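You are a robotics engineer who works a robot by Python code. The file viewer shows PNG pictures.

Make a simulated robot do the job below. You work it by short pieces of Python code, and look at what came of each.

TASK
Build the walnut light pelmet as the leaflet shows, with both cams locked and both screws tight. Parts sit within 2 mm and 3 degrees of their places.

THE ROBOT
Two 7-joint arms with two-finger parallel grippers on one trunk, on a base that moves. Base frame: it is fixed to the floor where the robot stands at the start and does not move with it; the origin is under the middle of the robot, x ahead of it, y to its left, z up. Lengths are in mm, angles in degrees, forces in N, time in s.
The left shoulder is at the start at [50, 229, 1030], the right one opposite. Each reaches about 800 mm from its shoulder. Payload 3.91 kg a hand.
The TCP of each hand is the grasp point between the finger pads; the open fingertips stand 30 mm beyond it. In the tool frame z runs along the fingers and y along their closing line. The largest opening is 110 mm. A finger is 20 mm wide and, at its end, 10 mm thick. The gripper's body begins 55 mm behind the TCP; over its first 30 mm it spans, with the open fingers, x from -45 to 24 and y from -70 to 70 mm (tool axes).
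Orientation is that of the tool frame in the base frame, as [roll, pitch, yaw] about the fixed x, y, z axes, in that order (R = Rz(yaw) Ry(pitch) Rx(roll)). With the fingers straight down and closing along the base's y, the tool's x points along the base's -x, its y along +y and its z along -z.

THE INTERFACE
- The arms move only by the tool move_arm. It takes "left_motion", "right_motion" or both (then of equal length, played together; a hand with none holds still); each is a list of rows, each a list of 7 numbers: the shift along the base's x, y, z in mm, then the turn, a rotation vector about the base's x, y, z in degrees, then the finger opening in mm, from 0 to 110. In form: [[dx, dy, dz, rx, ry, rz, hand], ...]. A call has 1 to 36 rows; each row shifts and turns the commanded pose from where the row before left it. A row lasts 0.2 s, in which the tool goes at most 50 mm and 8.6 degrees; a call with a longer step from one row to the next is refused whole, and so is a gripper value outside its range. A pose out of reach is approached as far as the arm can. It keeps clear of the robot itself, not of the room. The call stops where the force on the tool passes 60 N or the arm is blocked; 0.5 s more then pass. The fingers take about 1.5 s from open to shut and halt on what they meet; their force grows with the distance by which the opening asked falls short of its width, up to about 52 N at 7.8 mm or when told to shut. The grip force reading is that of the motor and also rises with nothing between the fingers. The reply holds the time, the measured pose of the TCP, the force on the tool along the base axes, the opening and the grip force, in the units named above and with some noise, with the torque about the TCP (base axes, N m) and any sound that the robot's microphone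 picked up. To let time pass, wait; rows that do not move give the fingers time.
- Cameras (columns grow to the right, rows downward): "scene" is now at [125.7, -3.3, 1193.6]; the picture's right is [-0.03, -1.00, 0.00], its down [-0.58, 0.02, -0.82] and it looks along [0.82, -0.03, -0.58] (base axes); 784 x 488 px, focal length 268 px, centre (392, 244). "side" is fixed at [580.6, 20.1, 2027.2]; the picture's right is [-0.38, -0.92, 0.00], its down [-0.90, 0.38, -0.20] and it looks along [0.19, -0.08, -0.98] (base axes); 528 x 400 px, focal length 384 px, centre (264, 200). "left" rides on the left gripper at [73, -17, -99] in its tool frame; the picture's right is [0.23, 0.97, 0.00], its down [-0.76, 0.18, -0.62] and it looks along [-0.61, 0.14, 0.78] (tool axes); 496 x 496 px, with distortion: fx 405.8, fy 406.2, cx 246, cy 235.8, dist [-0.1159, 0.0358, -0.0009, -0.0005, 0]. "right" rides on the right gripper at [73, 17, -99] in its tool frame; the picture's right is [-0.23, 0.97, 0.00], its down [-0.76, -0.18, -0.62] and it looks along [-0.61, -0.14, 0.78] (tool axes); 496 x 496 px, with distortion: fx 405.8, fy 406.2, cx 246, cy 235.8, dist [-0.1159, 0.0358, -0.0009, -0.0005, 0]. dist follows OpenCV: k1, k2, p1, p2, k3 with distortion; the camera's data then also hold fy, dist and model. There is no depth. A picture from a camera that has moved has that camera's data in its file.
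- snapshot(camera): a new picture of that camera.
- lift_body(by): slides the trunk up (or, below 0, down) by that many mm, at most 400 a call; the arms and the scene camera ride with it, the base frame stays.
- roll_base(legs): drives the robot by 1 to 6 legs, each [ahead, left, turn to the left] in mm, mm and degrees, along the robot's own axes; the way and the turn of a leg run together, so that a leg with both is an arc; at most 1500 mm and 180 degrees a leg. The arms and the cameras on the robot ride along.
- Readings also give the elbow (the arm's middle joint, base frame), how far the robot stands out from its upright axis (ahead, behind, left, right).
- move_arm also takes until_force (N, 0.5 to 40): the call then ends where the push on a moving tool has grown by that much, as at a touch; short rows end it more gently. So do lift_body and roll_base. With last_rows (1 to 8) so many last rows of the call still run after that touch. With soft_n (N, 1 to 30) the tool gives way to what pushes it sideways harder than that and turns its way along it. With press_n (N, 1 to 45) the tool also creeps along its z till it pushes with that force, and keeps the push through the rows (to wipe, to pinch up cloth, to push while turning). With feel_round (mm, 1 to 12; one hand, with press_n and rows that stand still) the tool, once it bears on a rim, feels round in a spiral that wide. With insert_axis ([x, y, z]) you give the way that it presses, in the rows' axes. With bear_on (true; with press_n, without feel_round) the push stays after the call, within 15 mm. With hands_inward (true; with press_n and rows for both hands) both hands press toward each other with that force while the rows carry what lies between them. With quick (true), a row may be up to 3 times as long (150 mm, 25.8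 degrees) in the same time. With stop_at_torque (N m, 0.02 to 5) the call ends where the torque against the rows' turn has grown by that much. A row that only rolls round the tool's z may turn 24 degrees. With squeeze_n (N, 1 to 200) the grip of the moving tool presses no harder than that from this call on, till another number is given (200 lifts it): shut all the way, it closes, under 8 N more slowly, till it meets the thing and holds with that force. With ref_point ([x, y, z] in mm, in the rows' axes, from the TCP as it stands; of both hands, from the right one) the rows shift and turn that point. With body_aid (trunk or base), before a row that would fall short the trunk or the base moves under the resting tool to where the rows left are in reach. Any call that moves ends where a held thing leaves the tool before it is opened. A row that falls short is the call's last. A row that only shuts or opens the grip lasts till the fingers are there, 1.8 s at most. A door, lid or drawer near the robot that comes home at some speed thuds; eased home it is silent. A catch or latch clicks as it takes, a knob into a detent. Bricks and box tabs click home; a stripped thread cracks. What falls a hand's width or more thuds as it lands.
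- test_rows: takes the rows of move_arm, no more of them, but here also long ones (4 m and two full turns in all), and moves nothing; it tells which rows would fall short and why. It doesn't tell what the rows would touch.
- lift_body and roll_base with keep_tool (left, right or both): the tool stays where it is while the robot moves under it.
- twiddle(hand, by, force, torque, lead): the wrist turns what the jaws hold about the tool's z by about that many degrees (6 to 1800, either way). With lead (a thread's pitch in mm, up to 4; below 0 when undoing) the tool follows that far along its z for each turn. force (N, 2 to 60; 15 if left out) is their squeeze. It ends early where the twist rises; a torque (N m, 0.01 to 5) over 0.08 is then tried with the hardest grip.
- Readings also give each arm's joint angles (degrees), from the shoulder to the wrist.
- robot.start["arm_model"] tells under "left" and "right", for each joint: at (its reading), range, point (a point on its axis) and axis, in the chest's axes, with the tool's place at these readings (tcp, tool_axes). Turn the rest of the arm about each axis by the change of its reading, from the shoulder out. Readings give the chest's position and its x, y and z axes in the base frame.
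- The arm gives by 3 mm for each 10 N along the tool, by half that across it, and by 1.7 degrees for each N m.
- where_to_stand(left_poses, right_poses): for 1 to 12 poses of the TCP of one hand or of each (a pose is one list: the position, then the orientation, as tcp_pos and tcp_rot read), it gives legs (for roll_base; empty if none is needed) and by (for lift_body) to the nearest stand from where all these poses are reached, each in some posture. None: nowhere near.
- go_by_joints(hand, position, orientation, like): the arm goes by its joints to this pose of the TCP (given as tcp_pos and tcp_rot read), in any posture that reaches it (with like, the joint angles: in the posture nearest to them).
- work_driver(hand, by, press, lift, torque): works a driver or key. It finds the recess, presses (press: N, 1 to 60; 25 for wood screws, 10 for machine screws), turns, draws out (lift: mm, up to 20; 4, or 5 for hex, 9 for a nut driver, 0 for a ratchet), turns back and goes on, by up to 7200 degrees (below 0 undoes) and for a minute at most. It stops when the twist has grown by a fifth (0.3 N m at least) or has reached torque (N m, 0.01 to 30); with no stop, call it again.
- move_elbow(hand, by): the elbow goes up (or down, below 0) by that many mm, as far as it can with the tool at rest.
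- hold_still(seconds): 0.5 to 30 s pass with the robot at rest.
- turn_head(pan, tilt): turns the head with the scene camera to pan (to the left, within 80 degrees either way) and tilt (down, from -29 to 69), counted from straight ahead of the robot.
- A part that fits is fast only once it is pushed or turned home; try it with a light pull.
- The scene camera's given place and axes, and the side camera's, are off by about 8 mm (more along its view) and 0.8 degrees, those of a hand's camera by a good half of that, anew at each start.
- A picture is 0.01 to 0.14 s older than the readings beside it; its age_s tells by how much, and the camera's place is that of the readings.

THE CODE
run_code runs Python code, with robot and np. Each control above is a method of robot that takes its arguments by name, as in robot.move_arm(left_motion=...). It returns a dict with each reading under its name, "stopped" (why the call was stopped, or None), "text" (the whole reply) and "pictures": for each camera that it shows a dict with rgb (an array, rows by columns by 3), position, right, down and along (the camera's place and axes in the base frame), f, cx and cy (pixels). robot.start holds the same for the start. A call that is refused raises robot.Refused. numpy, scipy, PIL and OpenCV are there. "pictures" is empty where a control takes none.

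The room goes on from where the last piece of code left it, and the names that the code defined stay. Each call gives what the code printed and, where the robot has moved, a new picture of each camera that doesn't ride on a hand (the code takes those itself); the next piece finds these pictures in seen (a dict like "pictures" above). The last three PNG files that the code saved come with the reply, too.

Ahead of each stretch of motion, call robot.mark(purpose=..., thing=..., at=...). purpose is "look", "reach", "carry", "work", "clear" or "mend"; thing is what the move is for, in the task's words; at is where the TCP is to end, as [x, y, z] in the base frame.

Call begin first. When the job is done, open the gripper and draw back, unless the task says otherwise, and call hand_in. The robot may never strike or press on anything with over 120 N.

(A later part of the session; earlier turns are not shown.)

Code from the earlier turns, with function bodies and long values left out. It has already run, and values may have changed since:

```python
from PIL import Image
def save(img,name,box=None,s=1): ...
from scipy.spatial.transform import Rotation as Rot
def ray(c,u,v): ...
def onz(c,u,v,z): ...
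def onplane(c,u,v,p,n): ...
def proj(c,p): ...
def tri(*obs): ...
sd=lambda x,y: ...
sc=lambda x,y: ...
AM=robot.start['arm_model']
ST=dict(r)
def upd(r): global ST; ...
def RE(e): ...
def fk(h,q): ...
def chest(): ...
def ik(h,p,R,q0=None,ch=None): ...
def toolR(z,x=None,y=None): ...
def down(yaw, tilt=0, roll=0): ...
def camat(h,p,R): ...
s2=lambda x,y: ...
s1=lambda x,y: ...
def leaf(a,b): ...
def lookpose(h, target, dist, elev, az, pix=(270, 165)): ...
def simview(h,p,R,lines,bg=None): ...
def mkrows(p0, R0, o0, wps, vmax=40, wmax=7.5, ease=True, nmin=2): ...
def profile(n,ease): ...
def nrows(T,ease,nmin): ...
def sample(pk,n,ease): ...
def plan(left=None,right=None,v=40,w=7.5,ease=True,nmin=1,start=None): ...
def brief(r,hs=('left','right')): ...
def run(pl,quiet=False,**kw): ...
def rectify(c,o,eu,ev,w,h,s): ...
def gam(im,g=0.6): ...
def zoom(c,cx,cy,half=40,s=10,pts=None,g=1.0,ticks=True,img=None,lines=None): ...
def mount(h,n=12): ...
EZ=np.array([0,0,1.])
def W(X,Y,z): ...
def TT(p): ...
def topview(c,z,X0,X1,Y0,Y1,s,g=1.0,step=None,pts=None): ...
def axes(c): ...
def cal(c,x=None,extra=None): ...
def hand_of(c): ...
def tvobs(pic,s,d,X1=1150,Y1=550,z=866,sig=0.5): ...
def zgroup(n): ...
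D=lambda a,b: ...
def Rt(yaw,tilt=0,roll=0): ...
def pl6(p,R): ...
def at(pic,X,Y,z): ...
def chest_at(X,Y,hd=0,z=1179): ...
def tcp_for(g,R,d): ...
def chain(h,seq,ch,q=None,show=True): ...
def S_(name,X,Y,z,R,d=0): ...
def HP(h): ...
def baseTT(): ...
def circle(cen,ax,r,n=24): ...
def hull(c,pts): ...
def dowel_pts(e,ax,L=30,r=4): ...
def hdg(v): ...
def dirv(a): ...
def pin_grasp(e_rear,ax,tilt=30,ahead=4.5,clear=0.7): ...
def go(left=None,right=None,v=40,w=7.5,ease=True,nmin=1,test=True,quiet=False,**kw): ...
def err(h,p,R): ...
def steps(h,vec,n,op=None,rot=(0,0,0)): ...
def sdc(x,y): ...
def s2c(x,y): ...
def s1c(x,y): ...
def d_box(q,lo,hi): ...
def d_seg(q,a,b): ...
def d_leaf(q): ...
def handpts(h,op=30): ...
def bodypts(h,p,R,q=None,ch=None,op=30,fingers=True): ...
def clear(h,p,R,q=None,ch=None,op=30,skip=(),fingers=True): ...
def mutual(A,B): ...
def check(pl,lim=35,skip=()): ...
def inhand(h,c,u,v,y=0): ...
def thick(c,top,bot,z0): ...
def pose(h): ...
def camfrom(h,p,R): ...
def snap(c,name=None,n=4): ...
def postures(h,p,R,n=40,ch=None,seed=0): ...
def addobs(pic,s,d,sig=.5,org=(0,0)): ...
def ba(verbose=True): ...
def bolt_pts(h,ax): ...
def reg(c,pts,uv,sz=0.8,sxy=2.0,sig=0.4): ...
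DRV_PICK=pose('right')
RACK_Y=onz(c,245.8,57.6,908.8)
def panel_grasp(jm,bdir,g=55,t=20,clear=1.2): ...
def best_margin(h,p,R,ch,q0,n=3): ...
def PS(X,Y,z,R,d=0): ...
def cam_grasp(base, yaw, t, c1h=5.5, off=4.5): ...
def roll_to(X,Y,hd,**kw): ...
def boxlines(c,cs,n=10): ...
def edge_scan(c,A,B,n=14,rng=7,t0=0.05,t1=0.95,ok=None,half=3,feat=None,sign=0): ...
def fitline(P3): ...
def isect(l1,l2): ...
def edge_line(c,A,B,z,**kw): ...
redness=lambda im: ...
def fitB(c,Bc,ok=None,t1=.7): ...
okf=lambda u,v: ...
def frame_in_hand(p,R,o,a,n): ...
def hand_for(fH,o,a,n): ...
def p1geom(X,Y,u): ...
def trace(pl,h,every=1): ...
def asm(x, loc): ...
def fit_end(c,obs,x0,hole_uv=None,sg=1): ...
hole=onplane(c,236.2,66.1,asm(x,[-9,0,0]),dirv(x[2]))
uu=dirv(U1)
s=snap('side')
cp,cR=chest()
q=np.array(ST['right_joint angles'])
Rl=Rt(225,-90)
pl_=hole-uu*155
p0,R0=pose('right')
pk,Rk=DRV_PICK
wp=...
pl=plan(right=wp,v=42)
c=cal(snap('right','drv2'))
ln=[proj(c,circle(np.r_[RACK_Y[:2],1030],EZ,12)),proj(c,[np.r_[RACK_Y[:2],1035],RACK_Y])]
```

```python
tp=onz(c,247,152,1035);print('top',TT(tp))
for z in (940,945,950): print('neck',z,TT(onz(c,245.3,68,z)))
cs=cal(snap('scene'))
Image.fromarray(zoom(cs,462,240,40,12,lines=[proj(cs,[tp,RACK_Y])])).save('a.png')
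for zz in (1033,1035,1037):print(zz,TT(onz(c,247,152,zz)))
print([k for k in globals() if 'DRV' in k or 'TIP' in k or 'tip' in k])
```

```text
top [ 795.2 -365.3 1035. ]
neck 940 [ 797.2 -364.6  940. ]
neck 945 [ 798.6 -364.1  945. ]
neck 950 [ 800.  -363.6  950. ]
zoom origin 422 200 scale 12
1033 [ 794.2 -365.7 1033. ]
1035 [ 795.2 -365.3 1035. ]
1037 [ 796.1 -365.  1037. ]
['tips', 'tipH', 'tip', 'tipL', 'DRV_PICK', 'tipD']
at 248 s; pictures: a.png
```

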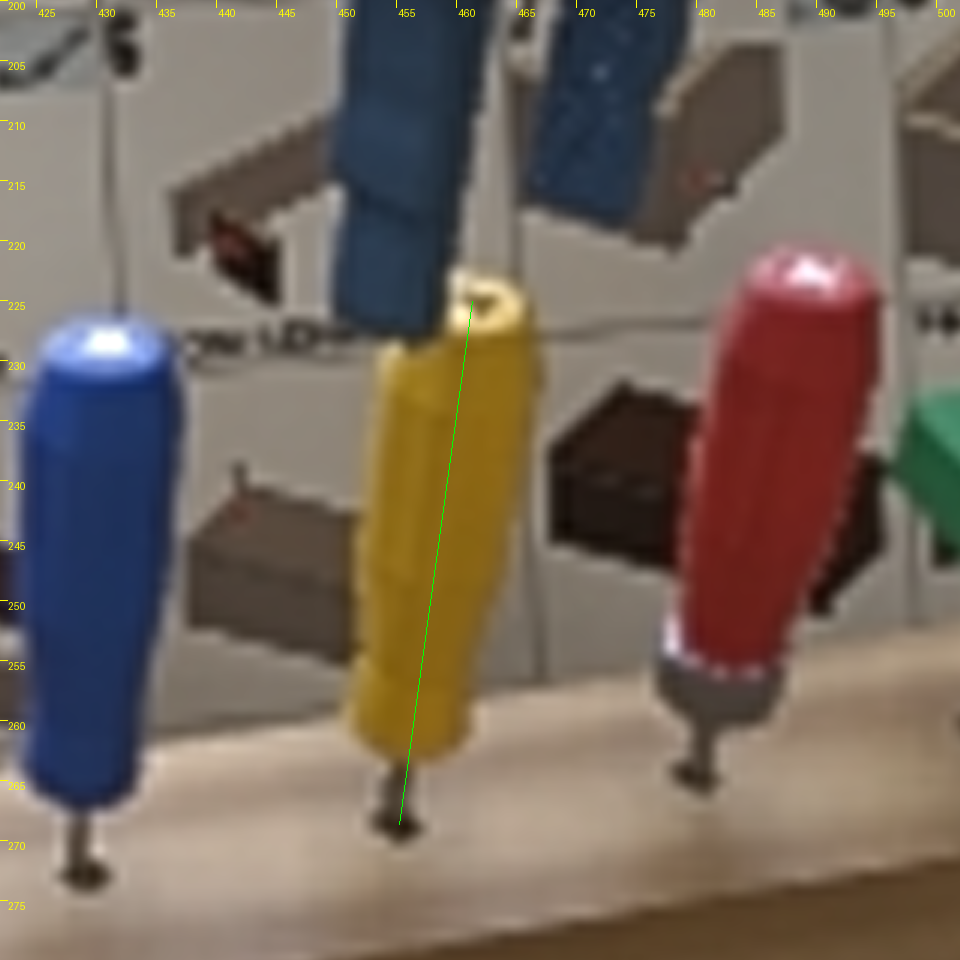

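```python
def yel(im):
    f=im.astype(float);return np.clip(((f[...,0]+f[...,1])/2-f[...,2])/((f[...,0]+f[...,1])/2+10),0,1)
from scipy.ndimage import map_coordinates
def axis_plane(c,a,b,s0,s1,half,feat,n=14,thr=None,show=False):
    ua,ub=proj(c,a),proj(c,b);d=(ub-ua)/np.linalg.norm(ub-ua);nn=np.array([-d[1],d[0]]);F=feat(c['rgb']);P=[]
    for s_ in np.linspace(s0,s1,n):
        m=ua+(ub-ua)*s_;t=np.arange(-half,half,.1);v=map_coordinates(F,[(m[1]+t*nn[1]),(m[0]+t*nn[0])],order=1)
        hi=np.median(v[np.abs(t)<half*.25]);i0=len(t)//2
        lo1=v[:10].mean();lo2=v[-10:].mean()
        i=i0
        while i>0 and v[i]>(hi+lo1)/2:i-=1
        j=i0
        while j<len(t)-1 and v[j]>(hi+lo2)/2:j+=1
        r1=ray(c,*(m+t[i]*nn))[1];r2=ray(c,*(m+t[j]*nn))[1];P.append(r1/np.linalg.norm(r1)+r2/np.linalg.norm(r2))
        if show: print(round(s_,2),round(t[i],1),round(t[j],1))
    P=np.array(P);P/=np.linalg.norm(P,axis=1)[:,None];N=np.linalg.svd(P)[2][-1];return N
sc=cal(s)
Ns=[axis_plane(c,tp,RACK_Y,.05,.9,52,yel),axis_plane(cs,tp,RACK_Y,.17,.8,11,yel,show=True),axis_plane(sc,tp,RACK_Y,.05,.8,9,yel,show=True)]
for pair in ((0,1),(0,2),(1,2)):
    d=np.cross(Ns[pair[0]],Ns[pair[1]]);d/=d[2];print(pair,np.round(TT(d)*100,2))
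d=np.linalg.svd(np.array(Ns)*np.array([[3],[1],[.6]]))[2][-1];d/=d[2];print(TT(d)*100)
```

```text
0.17 -6.2 6.3
0.22 -5.9 6.3
0.27 -5.8 6.3
0.32 -5.8 6.3
0.36 -5.7 6.3
0.41 -5.4 6.3
0.46 -5.7 6.4
0.51 -5.5 6.3
0.56 -5.0 5.8
0.61 -4.7 5.8
0.65 -4.2 5.3
0.7 -4.1 5.0
0.75 -4.2 5.2
0.8 -4.1 5.1
0.05 -5.9 5.5
0.11 -6.1 6.2
0.17 -5.9 5.9
0.22 -5.5 5.6
0.28 -5.3 5.5
0.34 -5.2 5.4
0.4 -4.9 5.1
0.45 -4.8 5.0
0.51 -4.4 4.8
0.57 -4.0 4.5
0.63 -3.6 4.2
0.68 -3.4 4.1
0.74 -3.4 4.0
0.8 -3.4 4.0
(0, 1) [ -1.3   2.7 100. ]
(0, 2) [  0.5   3.1 100. ]
(1, 2) [  1.6   1.1 100. ]
[ -0.5   2.9 100. ]
at 248 s; pictures: none, as the robot has not moved
```

```python
axd=W(.8,2.0,100);axd/=np.linalg.norm(axd)
Rg=toolR(-axd,x=Rk.apply([1,0,0]));pg=tp-axd*44.2
print(TT(pg))
r=go(right=[(pg+axd*40,Rg,50),(pg,Rg,46)],v=30,nmin=4)
err('right',pg,Rg)
r=run({'right_motion':steps('right',[0,0,0],3,0)},squeeze_n=200)
c=cal(snap('right','drv3'));Image.fromarray(zoom(c,248,248,248,2)).save('a.png')
```

```text
[ 794.8 -366.2  990.8]
t=249.1 stopped=None
 right: p=[746.2, -453.9, 992.1] r=[179.2, 0.6, 23.5] F=[-0.2, 0.4, -0.5] T=[0.01, -0.01, 0.03] open=46.1 grip=0.0 q=[84.1, 18.6, -76.1, 50.2, -102.7, 96.0, -10.2]
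 >> right joints allow a turn about the tool's z of: [180.0, -160.0]
right err T [-1.25, -0.2, 1.14] rot [0.18, -0.36, -0.05]
t=250.3 stopped=None
 right: p=[746.5, -453.8, 992.0] r=[179.3, 0.6, 23.5] F=[-0.6, 0.3, 0.1] T=[0.02, 0.05, 0.02] open=26.8 grip=52.2 q=[84.1, 18.5, -76.1, 50.0, -102.7, 96.1, -10.3]
 >> right joints allow a turn about the tool's z of: [180.0, -160.0]
zoom origin 0 0 scale 2
at 250 s; pictures: scene, side, a.png
```

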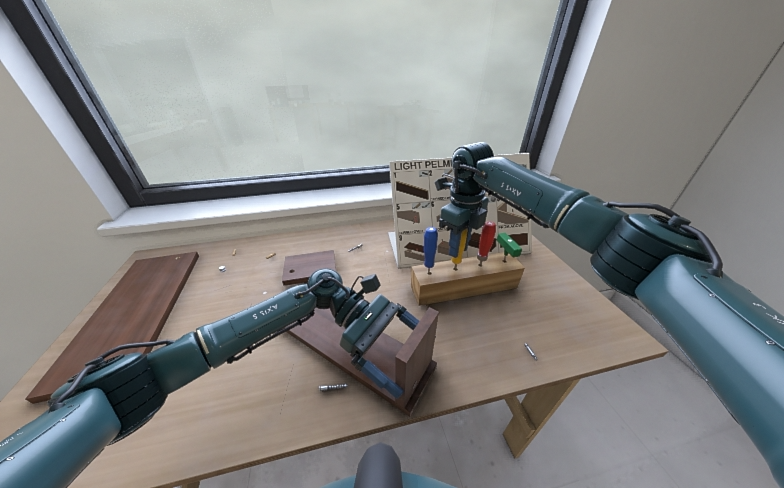

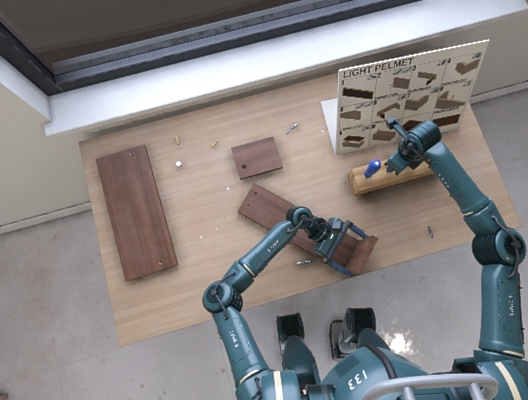

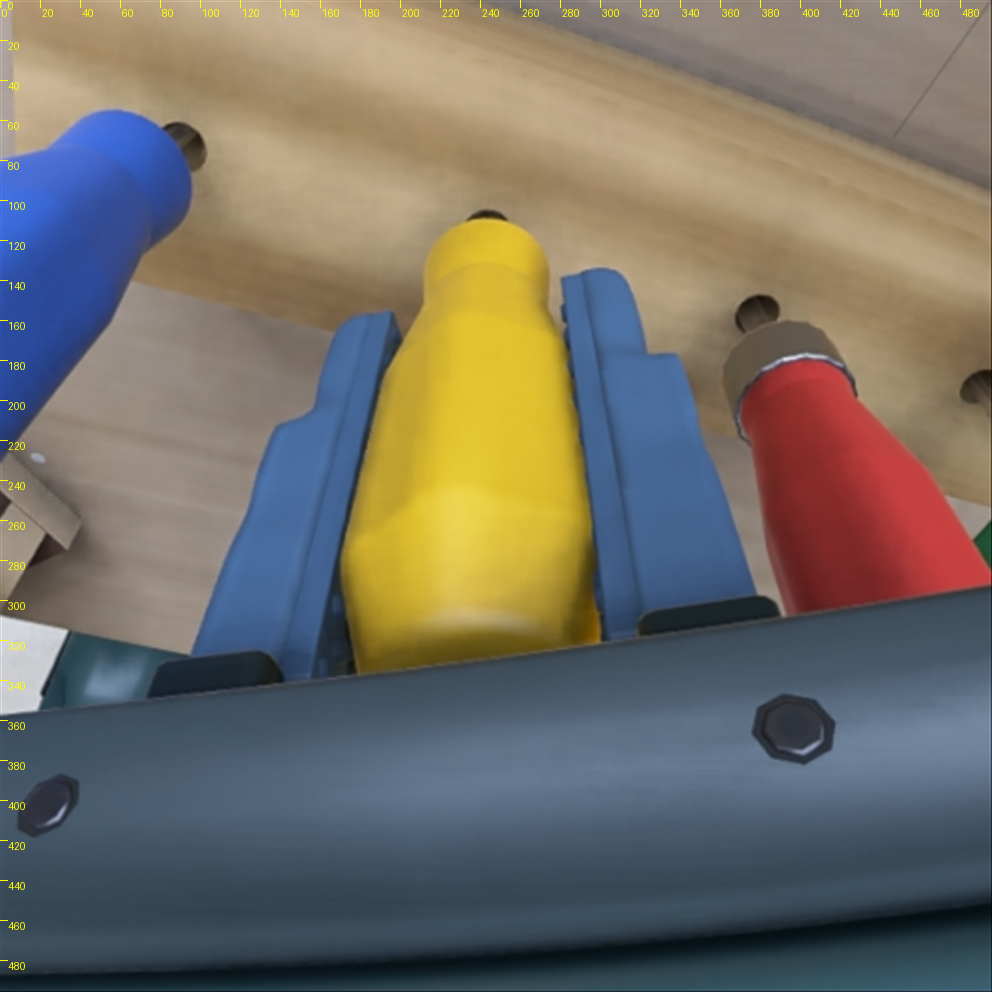

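```python
DRV_PICK2=pose('right')
p0,R0=pose('right');TIPD=np.array([0,0,144.])
def bytip(t,R,op=0): return (np.array(t)-R.apply(TIPD),R,op)
Rl=Rt(225,-90)
wp=[(p0+axd*50,R0,0),(p0+axd*98,R0,0),bytip(W(725,-372,945),Rt(214,-15)),bytip(W(640,-335,925),Rt(222,-47)),bytip(W(565,-270,900),Rt(225,-74)),bytip(hole-uu*30,Rl)]
pl=plan(right=wp,v=42);check(pl,60,skip=('yel',));trace(pl,'right',1)
print(robot.test_rows(**pl)['text'])
```

```text
17 rows; near: {('right', 'blue'): (23, 1), ('right', 'red'): (24, 1)} end q {'right': [82, 92, -147, 125, 33, 44, -172]}
1 0.0 [  85   18  -76   50 -102   97  -10] elbow [ 507 -446 1163]
2 0.0 [  88   18  -75   49 -102  100  -11] elbow [ 509 -444 1178]
3 0.0 [  92   16  -74   46 -101  104  -12] elbow [ 511 -437 1200]
4 0.0 [ 91  26 -71  62 -98 103  -6] elbow [ 488 -481 1193]
5 0.0 [ 87  37 -68  81 -96 100  -1] elbow [ 448 -532 1175]
6 0.0 [ 82  48 -64  95 -94  94   1] elbow [ 403 -569 1162]
7 0.0 [ 76  58 -62 106 -92  85   0] elbow [ 356 -594 1150]
8 0.0 [ 70  67 -60 115 -90  73  -2] elbow [ 304 -613 1147]
9 0.0 [ 64  78 -61 123 -87  59  -8] elbow [ 248 -623 1157]
10 0.0 [ 60  89 -64 128 -80  43 -18] elbow [ 197 -623 1178]
11 0.0 [ 56  96 -72 132 -72  27 -33] elbow [ 164 -618 1195]
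12 0.0 [ 63  99 -91 134 -49  16 -65] elbow [ 144 -613 1196]
13 0.0 [  94  103 -131  134  -24   16 -101] elbow [ 116 -604 1166]
14 0.0 [  99  104 -147  131   10   22 -144] elbow [ 113 -602 1157]
15 21.5 [  87   95 -147  128   34   35 -172] elbow [ 153 -615 1167]
16 50.7 [  83   93 -147  126   33   41 -172] elbow [ 162 -617 1167]
17 63.4 [  82   92 -147  125   33   44 -172] elbow [ 167 -618 1167]
right hand would fall short: row 15, 16, 17 (row 15: joint 3, 7 at its end (1 is at the shoulder); short by 20.0 mm and 4.0 degrees; another posture of the arm reaches the last pose; with body_aid the robot looks for a place from which the rows are in reach)
at 250 s; pictures: scene, side
```

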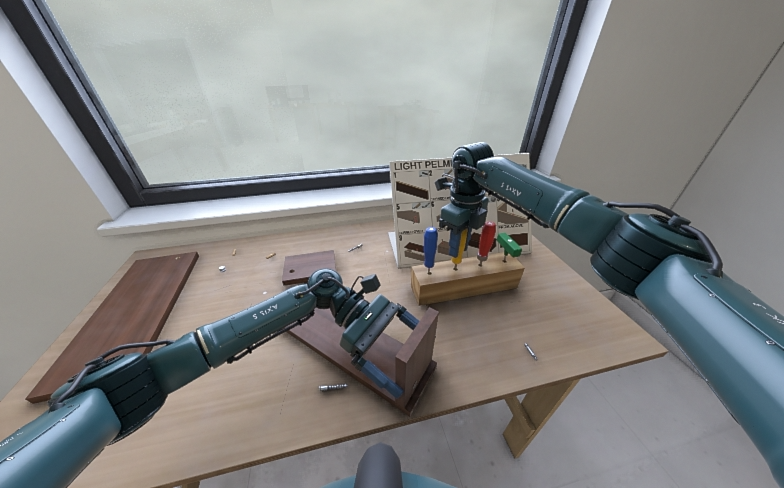

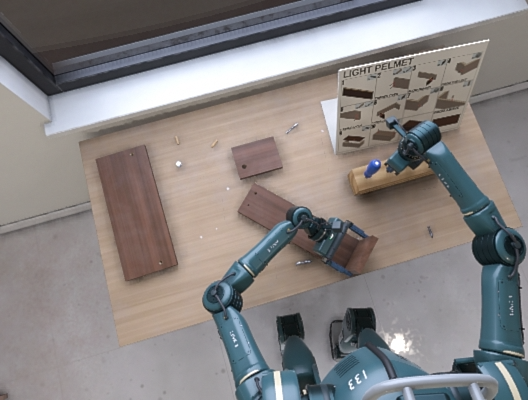

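```python
def rz(a): return Rot.from_euler('z',a,degrees=True)
for roll in (30,60,90):
    wp=[(p0+axd*50,R0,0),(p0+axd*98,R0,0),bytip(W(725,-372,945),Rt(214,-15)),bytip(W(640,-335,925),Rt(222,-47)*rz(roll*.3)),bytip(W(565,-270,900),Rt(225,-74)*rz(roll*.7)),bytip(hole-uu*30,Rl*rz(roll))]
    pl=plan(right=wp,v=42);check(pl,60,skip=('yel',))
    print(roll,robot.test_rows(**pl)['text'])
trace(pl,'right',1)
print(robot.test_rows(**pl).keys())
for roll in (0,90):
  for o in postures('right',hole-uu*150,Rl*rz(roll),60)[::3]: print(roll,o)
```

```text
18 rows; near: {('right', 'blue'): (23, 1), ('right', 'red'): (24, 1)} end q {'right': [56, 76, -134, 121, 56, 55, -172]}
30 every row is in reach
20 rows; near: {('right', 'blue'): (22, 1), ('right', 'red'): (24, 1)} end q {'right': [66, 73, -145, 121, 60, 59, -145]}
60 every row is in reach
22 rows; near: {('right', 'blue'): (23, 1), ('right', 'red'): (24, 1)} end q {'right': [66, 73, -146, 121, 60, 59, -115]}
90 every row is in reach
1 0.0 [  85   18  -76   50 -102   97  -10] elbow [ 507 -446 1163]
2 0.0 [  88   18  -75   49 -102  100  -11] elbow [ 509 -444 1178]
3 0.0 [  92   16  -74   46 -101  104  -12] elbow [ 511 -437 1200]
4 0.0 [ 91  25 -71  62 -98 103  -6] elbow [ 489 -480 1194]
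5 0.0 [ 87  37 -68  81 -96 100  -1] elbow [ 449 -531 1176]
6 0.0 [ 82  48 -64  95 -94  94   1] elbow [ 405 -567 1163]
7 0.0 [ 77  56 -62 103 -91  87   6] elbow [ 366 -589 1151]
8 0.0 [ 72  64 -60 111 -89  78   8] elbow [ 323 -607 1146]
9 0.0 [ 66  73 -59 119 -86  66  10] elbow [ 275 -619 1150]
10 0.0 [ 62  82 -61 125 -83  53   9] elbow [ 227 -624 1164]
11 0.0 [ 58  91 -65 129 -78  39   5] elbow [ 185 -622 1184]
12 0.0 [ 55  95 -70 131 -70  30   0] elbow [ 169 -619 1193]
13 0.0 [ 55  97 -77 132 -58  22 -11] elbow [ 157 -616 1199]
14 0.0 [ 60  99 -89 133 -39  18 -29] elbow [ 146 -614 1197]
15 0.0 [  72  100 -108  133  -17   17  -51] elbow [ 135 -611 1188]
16 0.0 [  85  102 -127  133    0   19  -69] elbow [ 124 -607 1175]
17 0.0 [  96  103 -144  131   12   23  -81] elbow [ 117 -604 1161]
18 0.0 [  90   96 -147  129   34   30 -100] elbow [ 149 -614 1166]
19 0.0 [  81   88 -147  127   47   39 -110] elbow [ 189 -622 1163]
20 0.0 [  74   80 -147  124   55   49 -114] elbow [ 227 -623 1149]
21 0.0 [  68   75 -146  122   59   56 -115] elbow [ 250 -620 1134]
22 0.0 [  66   73 -146  121   60   59 -115] elbow [ 258 -618 1127]
dict_keys(['stopped', 'text', 'every row is in reach', 'pictures'])
0 ([26, 76, -97, 121, -128, -46, -18], [210, -613, 1099], 22)
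0 ([45, 75, -119, 121, -123, -50, -23], [235, -615, 1107], 22)
0 ([37, 76, -110, 121, -125, -48, -21], [224, -614, 1103], 22)
0 ([-44, 28, 4, 121, -52, 46, -110], [27, -428, 974], 21)
0 ([-40, 57, -17, 121, 0, 32, -154], [86, -551, 1039], 17)
0 ([-35, -8, 26, 121, -81, 82, -93], [76, -250, 919], 14)
0 ([-44, 45, -6, 121, 153, -35, 49], [51, -504, 1011], 10)
0 ([61, 71, -137, 121, -117, -55, -26], [264, -615, 1115], 9)
0 ([-29, -17, 33, 121, -87, 92, -92], [111, -211, 914], 5)
0 ([-34, 64, -26, 121, 16, 33, -168], [113, -573, 1055], 3)
0 ([170, 106, 123, 121, -141, -39, -8], [167, -602, 1082], 0)
0 ([-25, -23, 39, 121, 89, -100, 88], [141, -187, 913], 0)
0 ([-34, 64, -27, 121, -164, -33, 11], [113, -574, 1055], 0)
0 ([169, 106, 124, 121, 39, 39, 172], [165, -601, 1081], 0)
0 ([170, 106, 123, 121, 39, 39, 172], [167, -602, 1082], 0)
90 ([-40, 6, 17, 121, -72, 66, -7], [39, -319, 935], 22)
90 ([-30, 67, -33, 121, 23, 34, -85], [127, -583, 1063], 22)
90 ([-17, 72, -48, 121, 35, 37, -95], [155, -597, 1077], 22)
90 ([10, 76, -79, 121, -133, -43, 75], [192, -609, 1092], 22)
90 ([-44, 31, 3, 121, -49, 44, -23], [29, -440, 979], 21)
90 ([54, 73, -129, 121, 60, 52, -115], [250, -615, 1111], 18)
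90 ([-44, 30, 3, 121, 130, -45, 158], [28, -435, 977], 13)
90 ([155, 110, 141, 121, 29, 35, -90], [140, -590, 1069], 6)
90 ([-32, 66, -29, 121, -161, -33, 98], [119, -578, 1059], 3)
90 ([68, 68, -147, 121, 66, 59, -119], [286, -612, 1120], 0)
90 ([-41, 8, 15, 121, 110, -64, 172], [36, -330, 939], 0)
90 ([-41, 8, 15, 121, 110, -64, 172], [36, -330, 939], 0)
90 ([-43, 50, -10, 121, 164, -33, 130], [64, -525, 1023], 0)
at 250 s; pictures: scene, side
```

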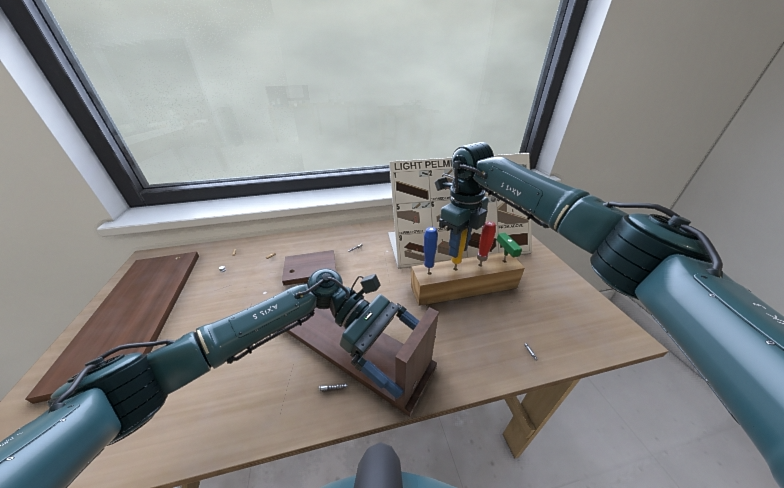

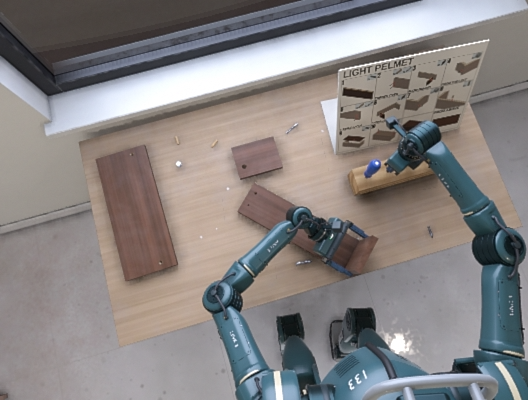

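```python
def qpath(pl,h):
    p_,R_=pose(h);q=np.array(ST[h+'_joint angles']);Q=[q];E=[]
    for row in pl[h+'_motion']:
        p_=p_+row[:3];R_=Rot.from_rotvec(row[3:6],degrees=True)*R_;q,e=ik(h,p_,R_,q);Q.append(q);E.append(e)
    Q=np.array(Q);lo,hi=np.array(AM[h]['range']).T
    return dict(err=round(max(E),1),minq6=round(np.abs(Q[:,5]).min()),maxstep=round(np.abs(np.diff(Q,axis=0)).max()),margin=round(np.minimum(Q-lo,hi-Q).min()),end=np.round(Q[-1]).astype(int).tolist())
roll=90
for y1,y2,t1,t2 in ((222,225,-47,-74),(205,205,-47,-74),(195,200,-50,-78),(200,210,-60,-85),(235,240,-47,-74)):
    wp=[(p0+axd*50,R0,0),(p0+axd*98,R0,0),bytip(W(725,-372,945),Rt(210,-15)),bytip(W(640,-335,925),Rt(y1,t1)*rz(roll*.3)),bytip(W(565,-270,900),Rt(y2,t2)*rz(roll*.7)),bytip(hole-uu*30,Rl*rz(roll))]
    pl=plan(right=wp,v=42);print(y1,y2,len(pl['right_motion']),qpath(pl,'right'),robot.test_rows(**pl)['text'][:60])
```

```text
222 225 22 {'err': np.float64(0.0), 'minq6': 17, 'maxstep': 22, 'margin': 0, 'end': [66, 73, -146, 121, 60, 59, -115]} every row is in reach
205 205 24 {'err': np.float64(25.2), 'minq6': 8, 'maxstep': 91, 'margin': 0, 'end': [67, 73, -147, 121, -120, -59, 65]} right hand would fall short: row 13, 14, 15, 16, 17, 18 (row
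195 200 25 {'err': np.float64(50.3), 'minq6': 3, 'maxstep': 88, 'margin': 0, 'end': [67, 73, -147, 121, -120, -59, 65]} right hand would fall short: row 13, 14, 15, 16, 17, 18, 19 
200 210 25 {'err': np.float64(17.6), 'minq6': 7, 'maxstep': 83, 'margin': 0, 'end': [67, 73, -147, 121, -120, -59, 65]} right hand would fall short: row 13, 14, 18, 19, 20 (row 13:
235 240 22 {'err': np.float64(0.0), 'minq6': 37, 'maxstep': 19, 'margin': 11, 'end': [20, 80, -93, 121, 47, 49, -105]} every row is in reach
at 250 s; pictures: scene, side
```

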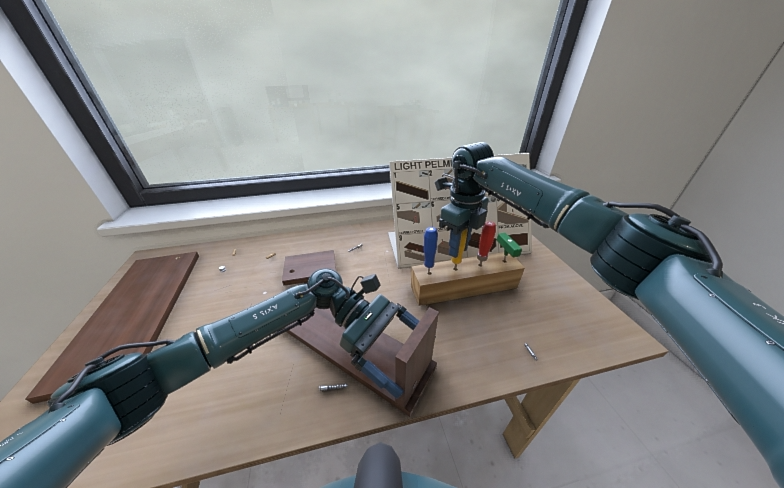

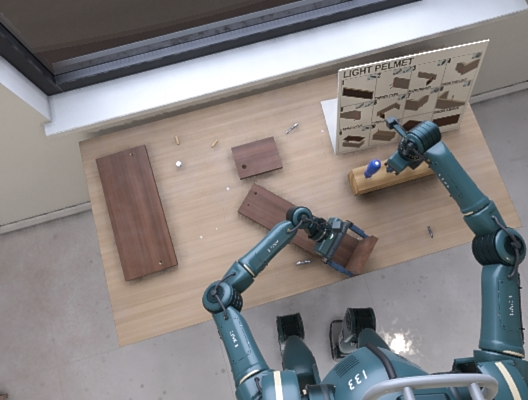

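```python
wp=[(p0+axd*50,R0,0),(p0+axd*98,R0,0),bytip(W(725,-372,945),Rt(214,-15)),bytip(W(640,-335,925),Rt(235,-47)*rz(roll*.3)),bytip(W(565,-270,900),Rt(238,-74)*rz(roll*.7)),bytip(hole-uu*30,Rl*rz(roll))]
pl=plan(right=wp,v=40);check(pl,50,skip=('yel',));print(robot.test_rows(**pl)['text'])
robot.mark(purpose="carry",thing="cross screwdriver to the cam of the first end panel",at=[float(x) for x in wp[-1][0]])
r=run(pl);err('right',*wp[-1][:2]);brief(r,['left'])
c=cal(snap('right','lockB1'));p,R=pose('right')
Image.fromarray(zoom(c,248,248,248,2,pts=proj(c,[hole,p+R.apply(TIPD)]))).save('a.png')
u_,v_=proj(c,hole-uu*12);Image.fromarray(zoom(c,u_,v_,50,10,pts=proj(c,[hole,p+R.apply(TIPD)]),g=.7)).save('b.png')
```

```text
23 rows; near: {('right', 'blue'): (22, 1), ('right', 'red'): (23, 1)} end q {'right': [23, 80, -96, 121, 48, 49, -106]}
every row is in reach
t=255.4 stopped=None
 right: p=[393.3, -363.1, 880.4] r=[-90.1, 0.0, -51.6] F=[-0.1, -0.6, -0.3] T=[-0.01, 0.05, 0.01] open=26.4 grip=52.0 q=[17.5, 79.7, -90.4, 120.3, 46.6, 48.6, -104.4]
 >> right joints allow a turn about the tool's z of: [280.0, -70.0]
right err T [1.93, -2.31, -1.42] rot [-0.06, 0.05, -0.07]
t=255.4 stopped=None
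 left: p=[565.1, -248.9, 919.7] r=[-178.4, -70.7, -143.7] F=[1.6, 2.8, 18.3] T=[-0.04, 0.46, -0.02] open=106.6 grip=51.9 q=[51.9, 23.2, -69.0, 79.7, -53.8, 74.3, -87.8]
 >> right joints allow a turn about the tool's z of: [280.0, -70.0]
zoom origin 0 0 scale 2
zoom origin 196 18 scale 10
at 255 s; pictures: scene, side, a.png, b.png
```

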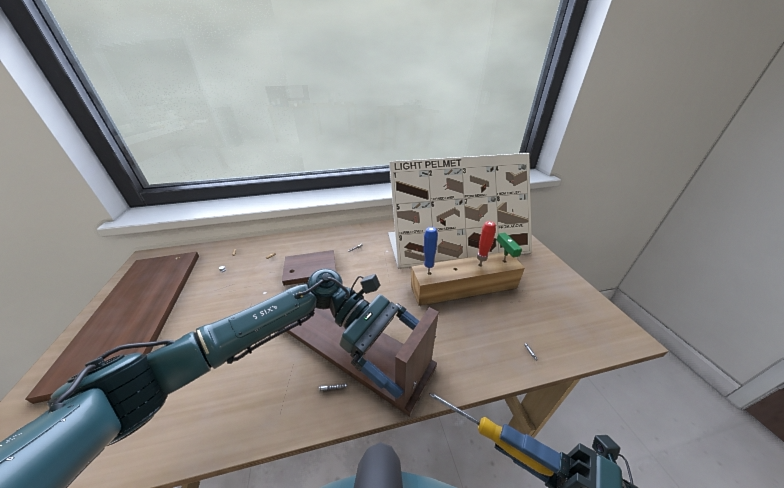

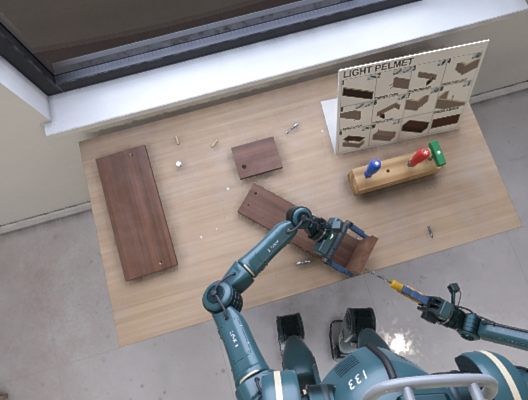

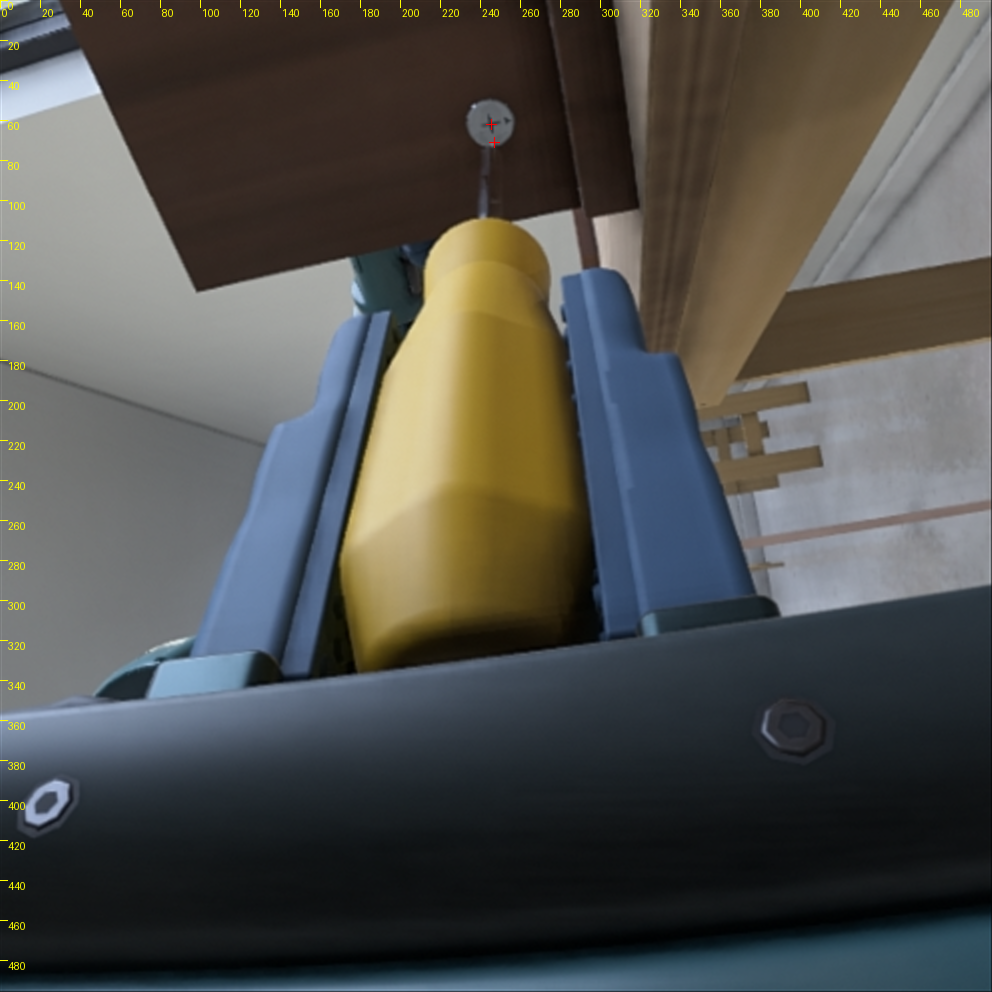

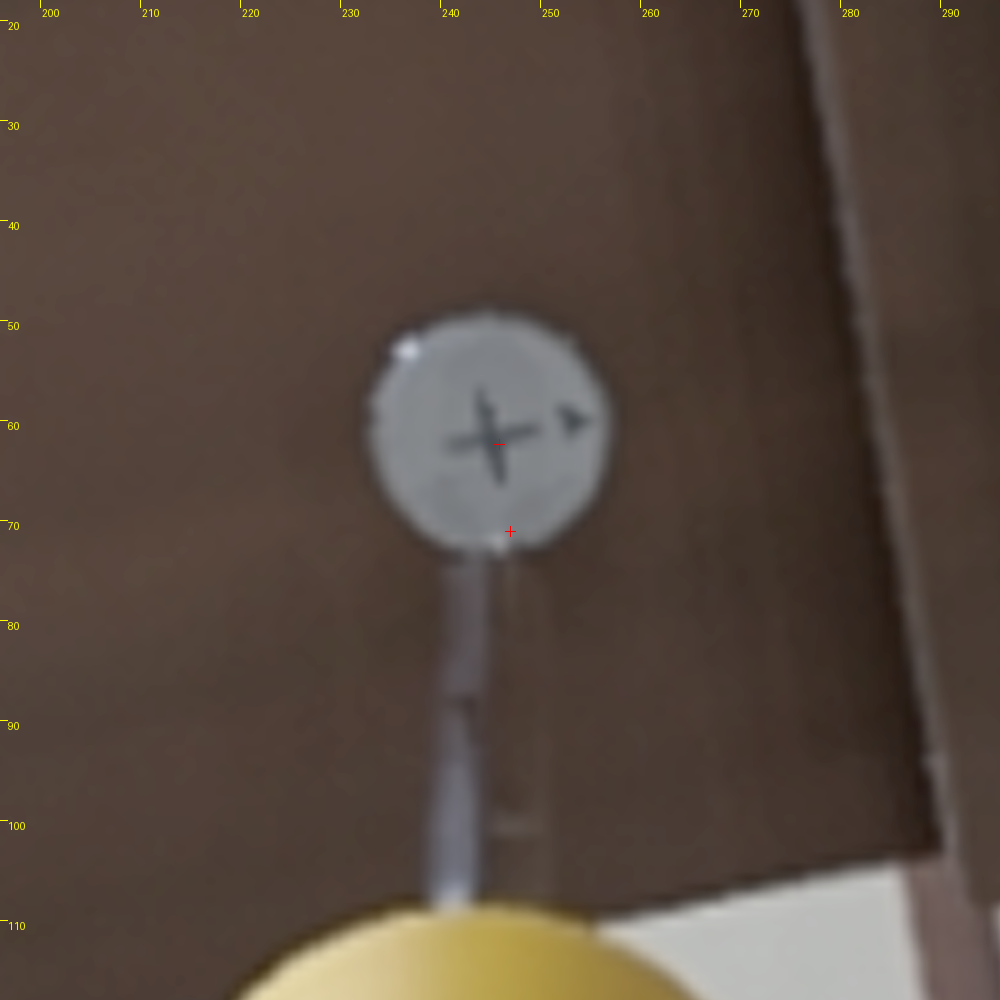

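```python
fx=reg(c,[hole],[[245.0,61.7]])
p,R=pose('right')
tipw=onplane(c,246.0,72.3,p+R.apply([0,0,143.8]),R.apply([0,0,1]));TIPD=R.inv().apply(tipw-p);print('tip in hand',TIPD)
cs=cal(snap('scene'));print('scene tip pred',proj(cs,tipw))
Image.fromarray(zoom(cs,432,395,25,16,pts=proj(cs,[tipw,hole]))).save('c.png')
pt=fx(p);d=(hole-uu*6.5-Rl.apply(rz(90).apply(TIPD)))-pt;print(TT(d))
robot.mark(purpose="reach",thing="cam of the first end panel",at=[float(x) for x in p+d])
r=go(right=[(p+d,Rl*rz(90),0)],v=12,nmin=3)
c=cal(snap('right','lockB2'));p,R=pose('right')
u_,v_=proj(c,hole);Image.fromarray(zoom(c,u_,v_+10,35,14,pts=proj(c,[hole,p+R.apply(TIPD),p+R.apply(TIPD+[0,0,6.5])]),g=.7)).save('b.png')
```

```text
reg [-0.39, 0.38, -0.31] [-0.03, 0.02, 0.01] res [0.1 0. ]
tip in hand [ -0.5  -0.7 143.8]
scene tip pred [430.1 392.3]
zoom origin 407 370 scale 16
[15.6 18.4  1.1]
t=256.3 stopped=None
 right: p=[411.2, -346.2, 882.0] r=[-90.1, 0.0, -51.6] F=[0.6, 0.1, -0.7] T=[-0.04, 0.01, -0.03] open=26.4 grip=52.2 q=[18.2, 76.6, -88.7, 121.5, 49.6, 44.3, -106.9]
 >> right joints allow a turn about the tool's z of: [280.0, -70.0]
zoom origin 213 45 scale 14
at 256 s; pictures: scene, side, c.png, b.png
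```

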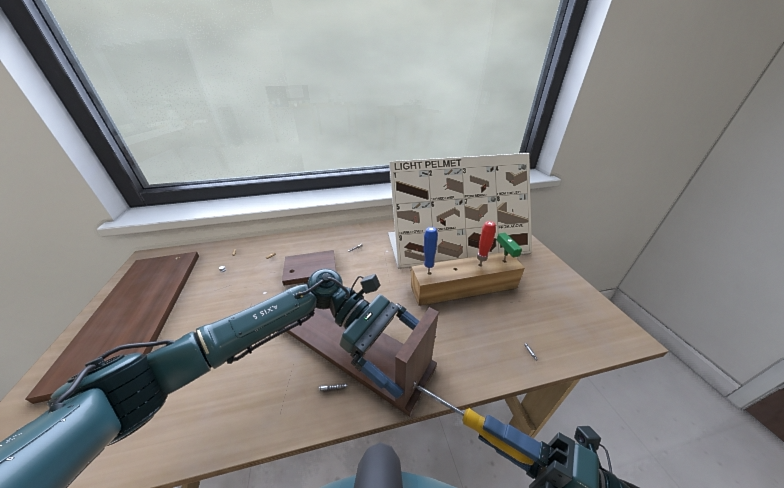

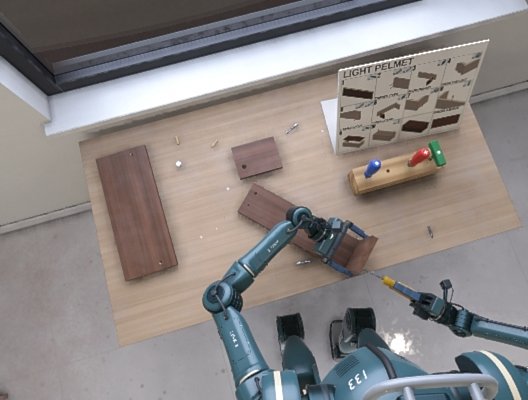

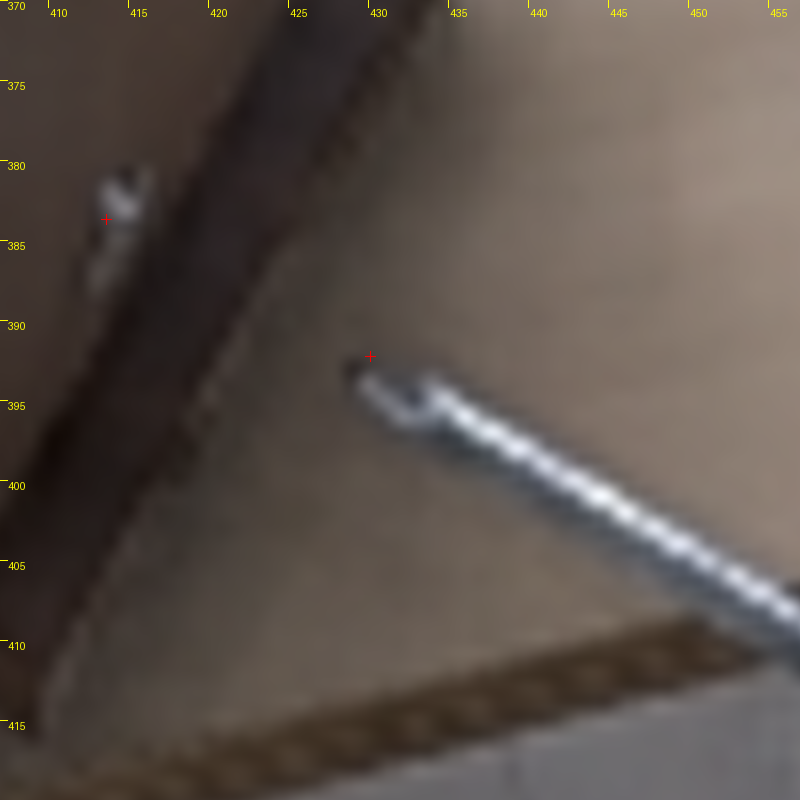

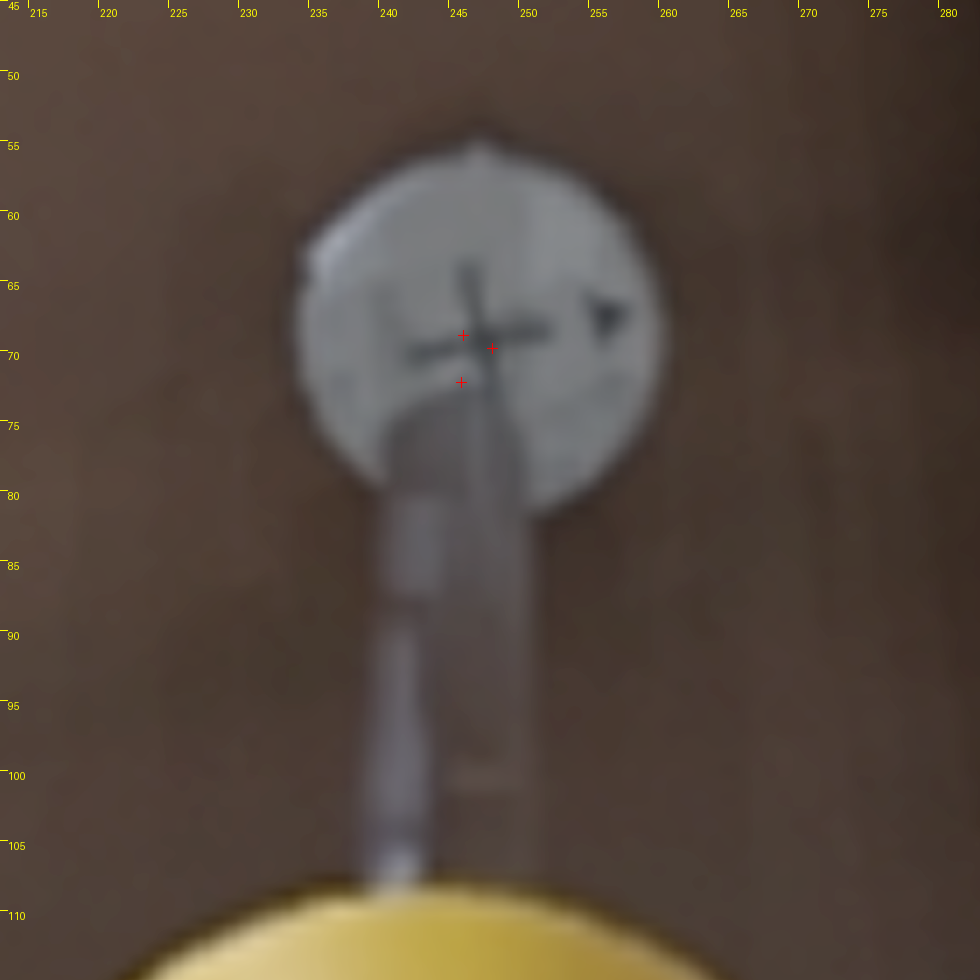

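```python
robot.mark(purpose="work",thing="lock the cam of the first end panel",at=[float(x) for x in p+uu*9])
r=upd(robot.work_driver(hand="right",by=210,press=16,lift=5));brief(r)
c=cal(snap('right','lockB3'));p,R=pose('right')
u_,v_=proj(c,hole);Image.fromarray(zoom(c,u_,v_+10,50,10,pts=proj(c,[hole,p+R.apply(TIPD)]),g=.7)).save('b.png')
Image.fromarray(zoom(c,248,248,248,2,g=.8)).save('a.png')
print((R*Rl.inv()).as_rotvec(degrees=True),(p+R.apply(TIPD)-hole)@uu)
```

```text
t=280.9 stopped=the twist has grown
 left: p=[567.1, -247.8, 919.4] r=[-179.0, -70.8, -143.1] F=[5.3, 3.7, 19.5] T=[0.04, 0.47, -0.17] open=106.6 grip=52.2 q=[52.0, 23.1, -69.0, 79.4, -53.7, 74.6, -87.8]
 right: p=[416.1, -341.6, 882.5] r=[89.5, -57.6, 128.5] F=[-1.2, -1.3, -0.5] T=[0.0, -0.03, 0.0] open=26.4 grip=52.4 q=[32.4, 75.3, -104.1, 121.6, 54.7, 46.5, 126.6]
 >> turned: 176.0 | stopped: the twist has grown
zoom origin 196 33 scale 10
zoom origin 0 0 scale 2
[-25.3 -20.3  -0.4] -0.42345333737162366
at 281 s; pictures: scene, side, b.png, a.png
```

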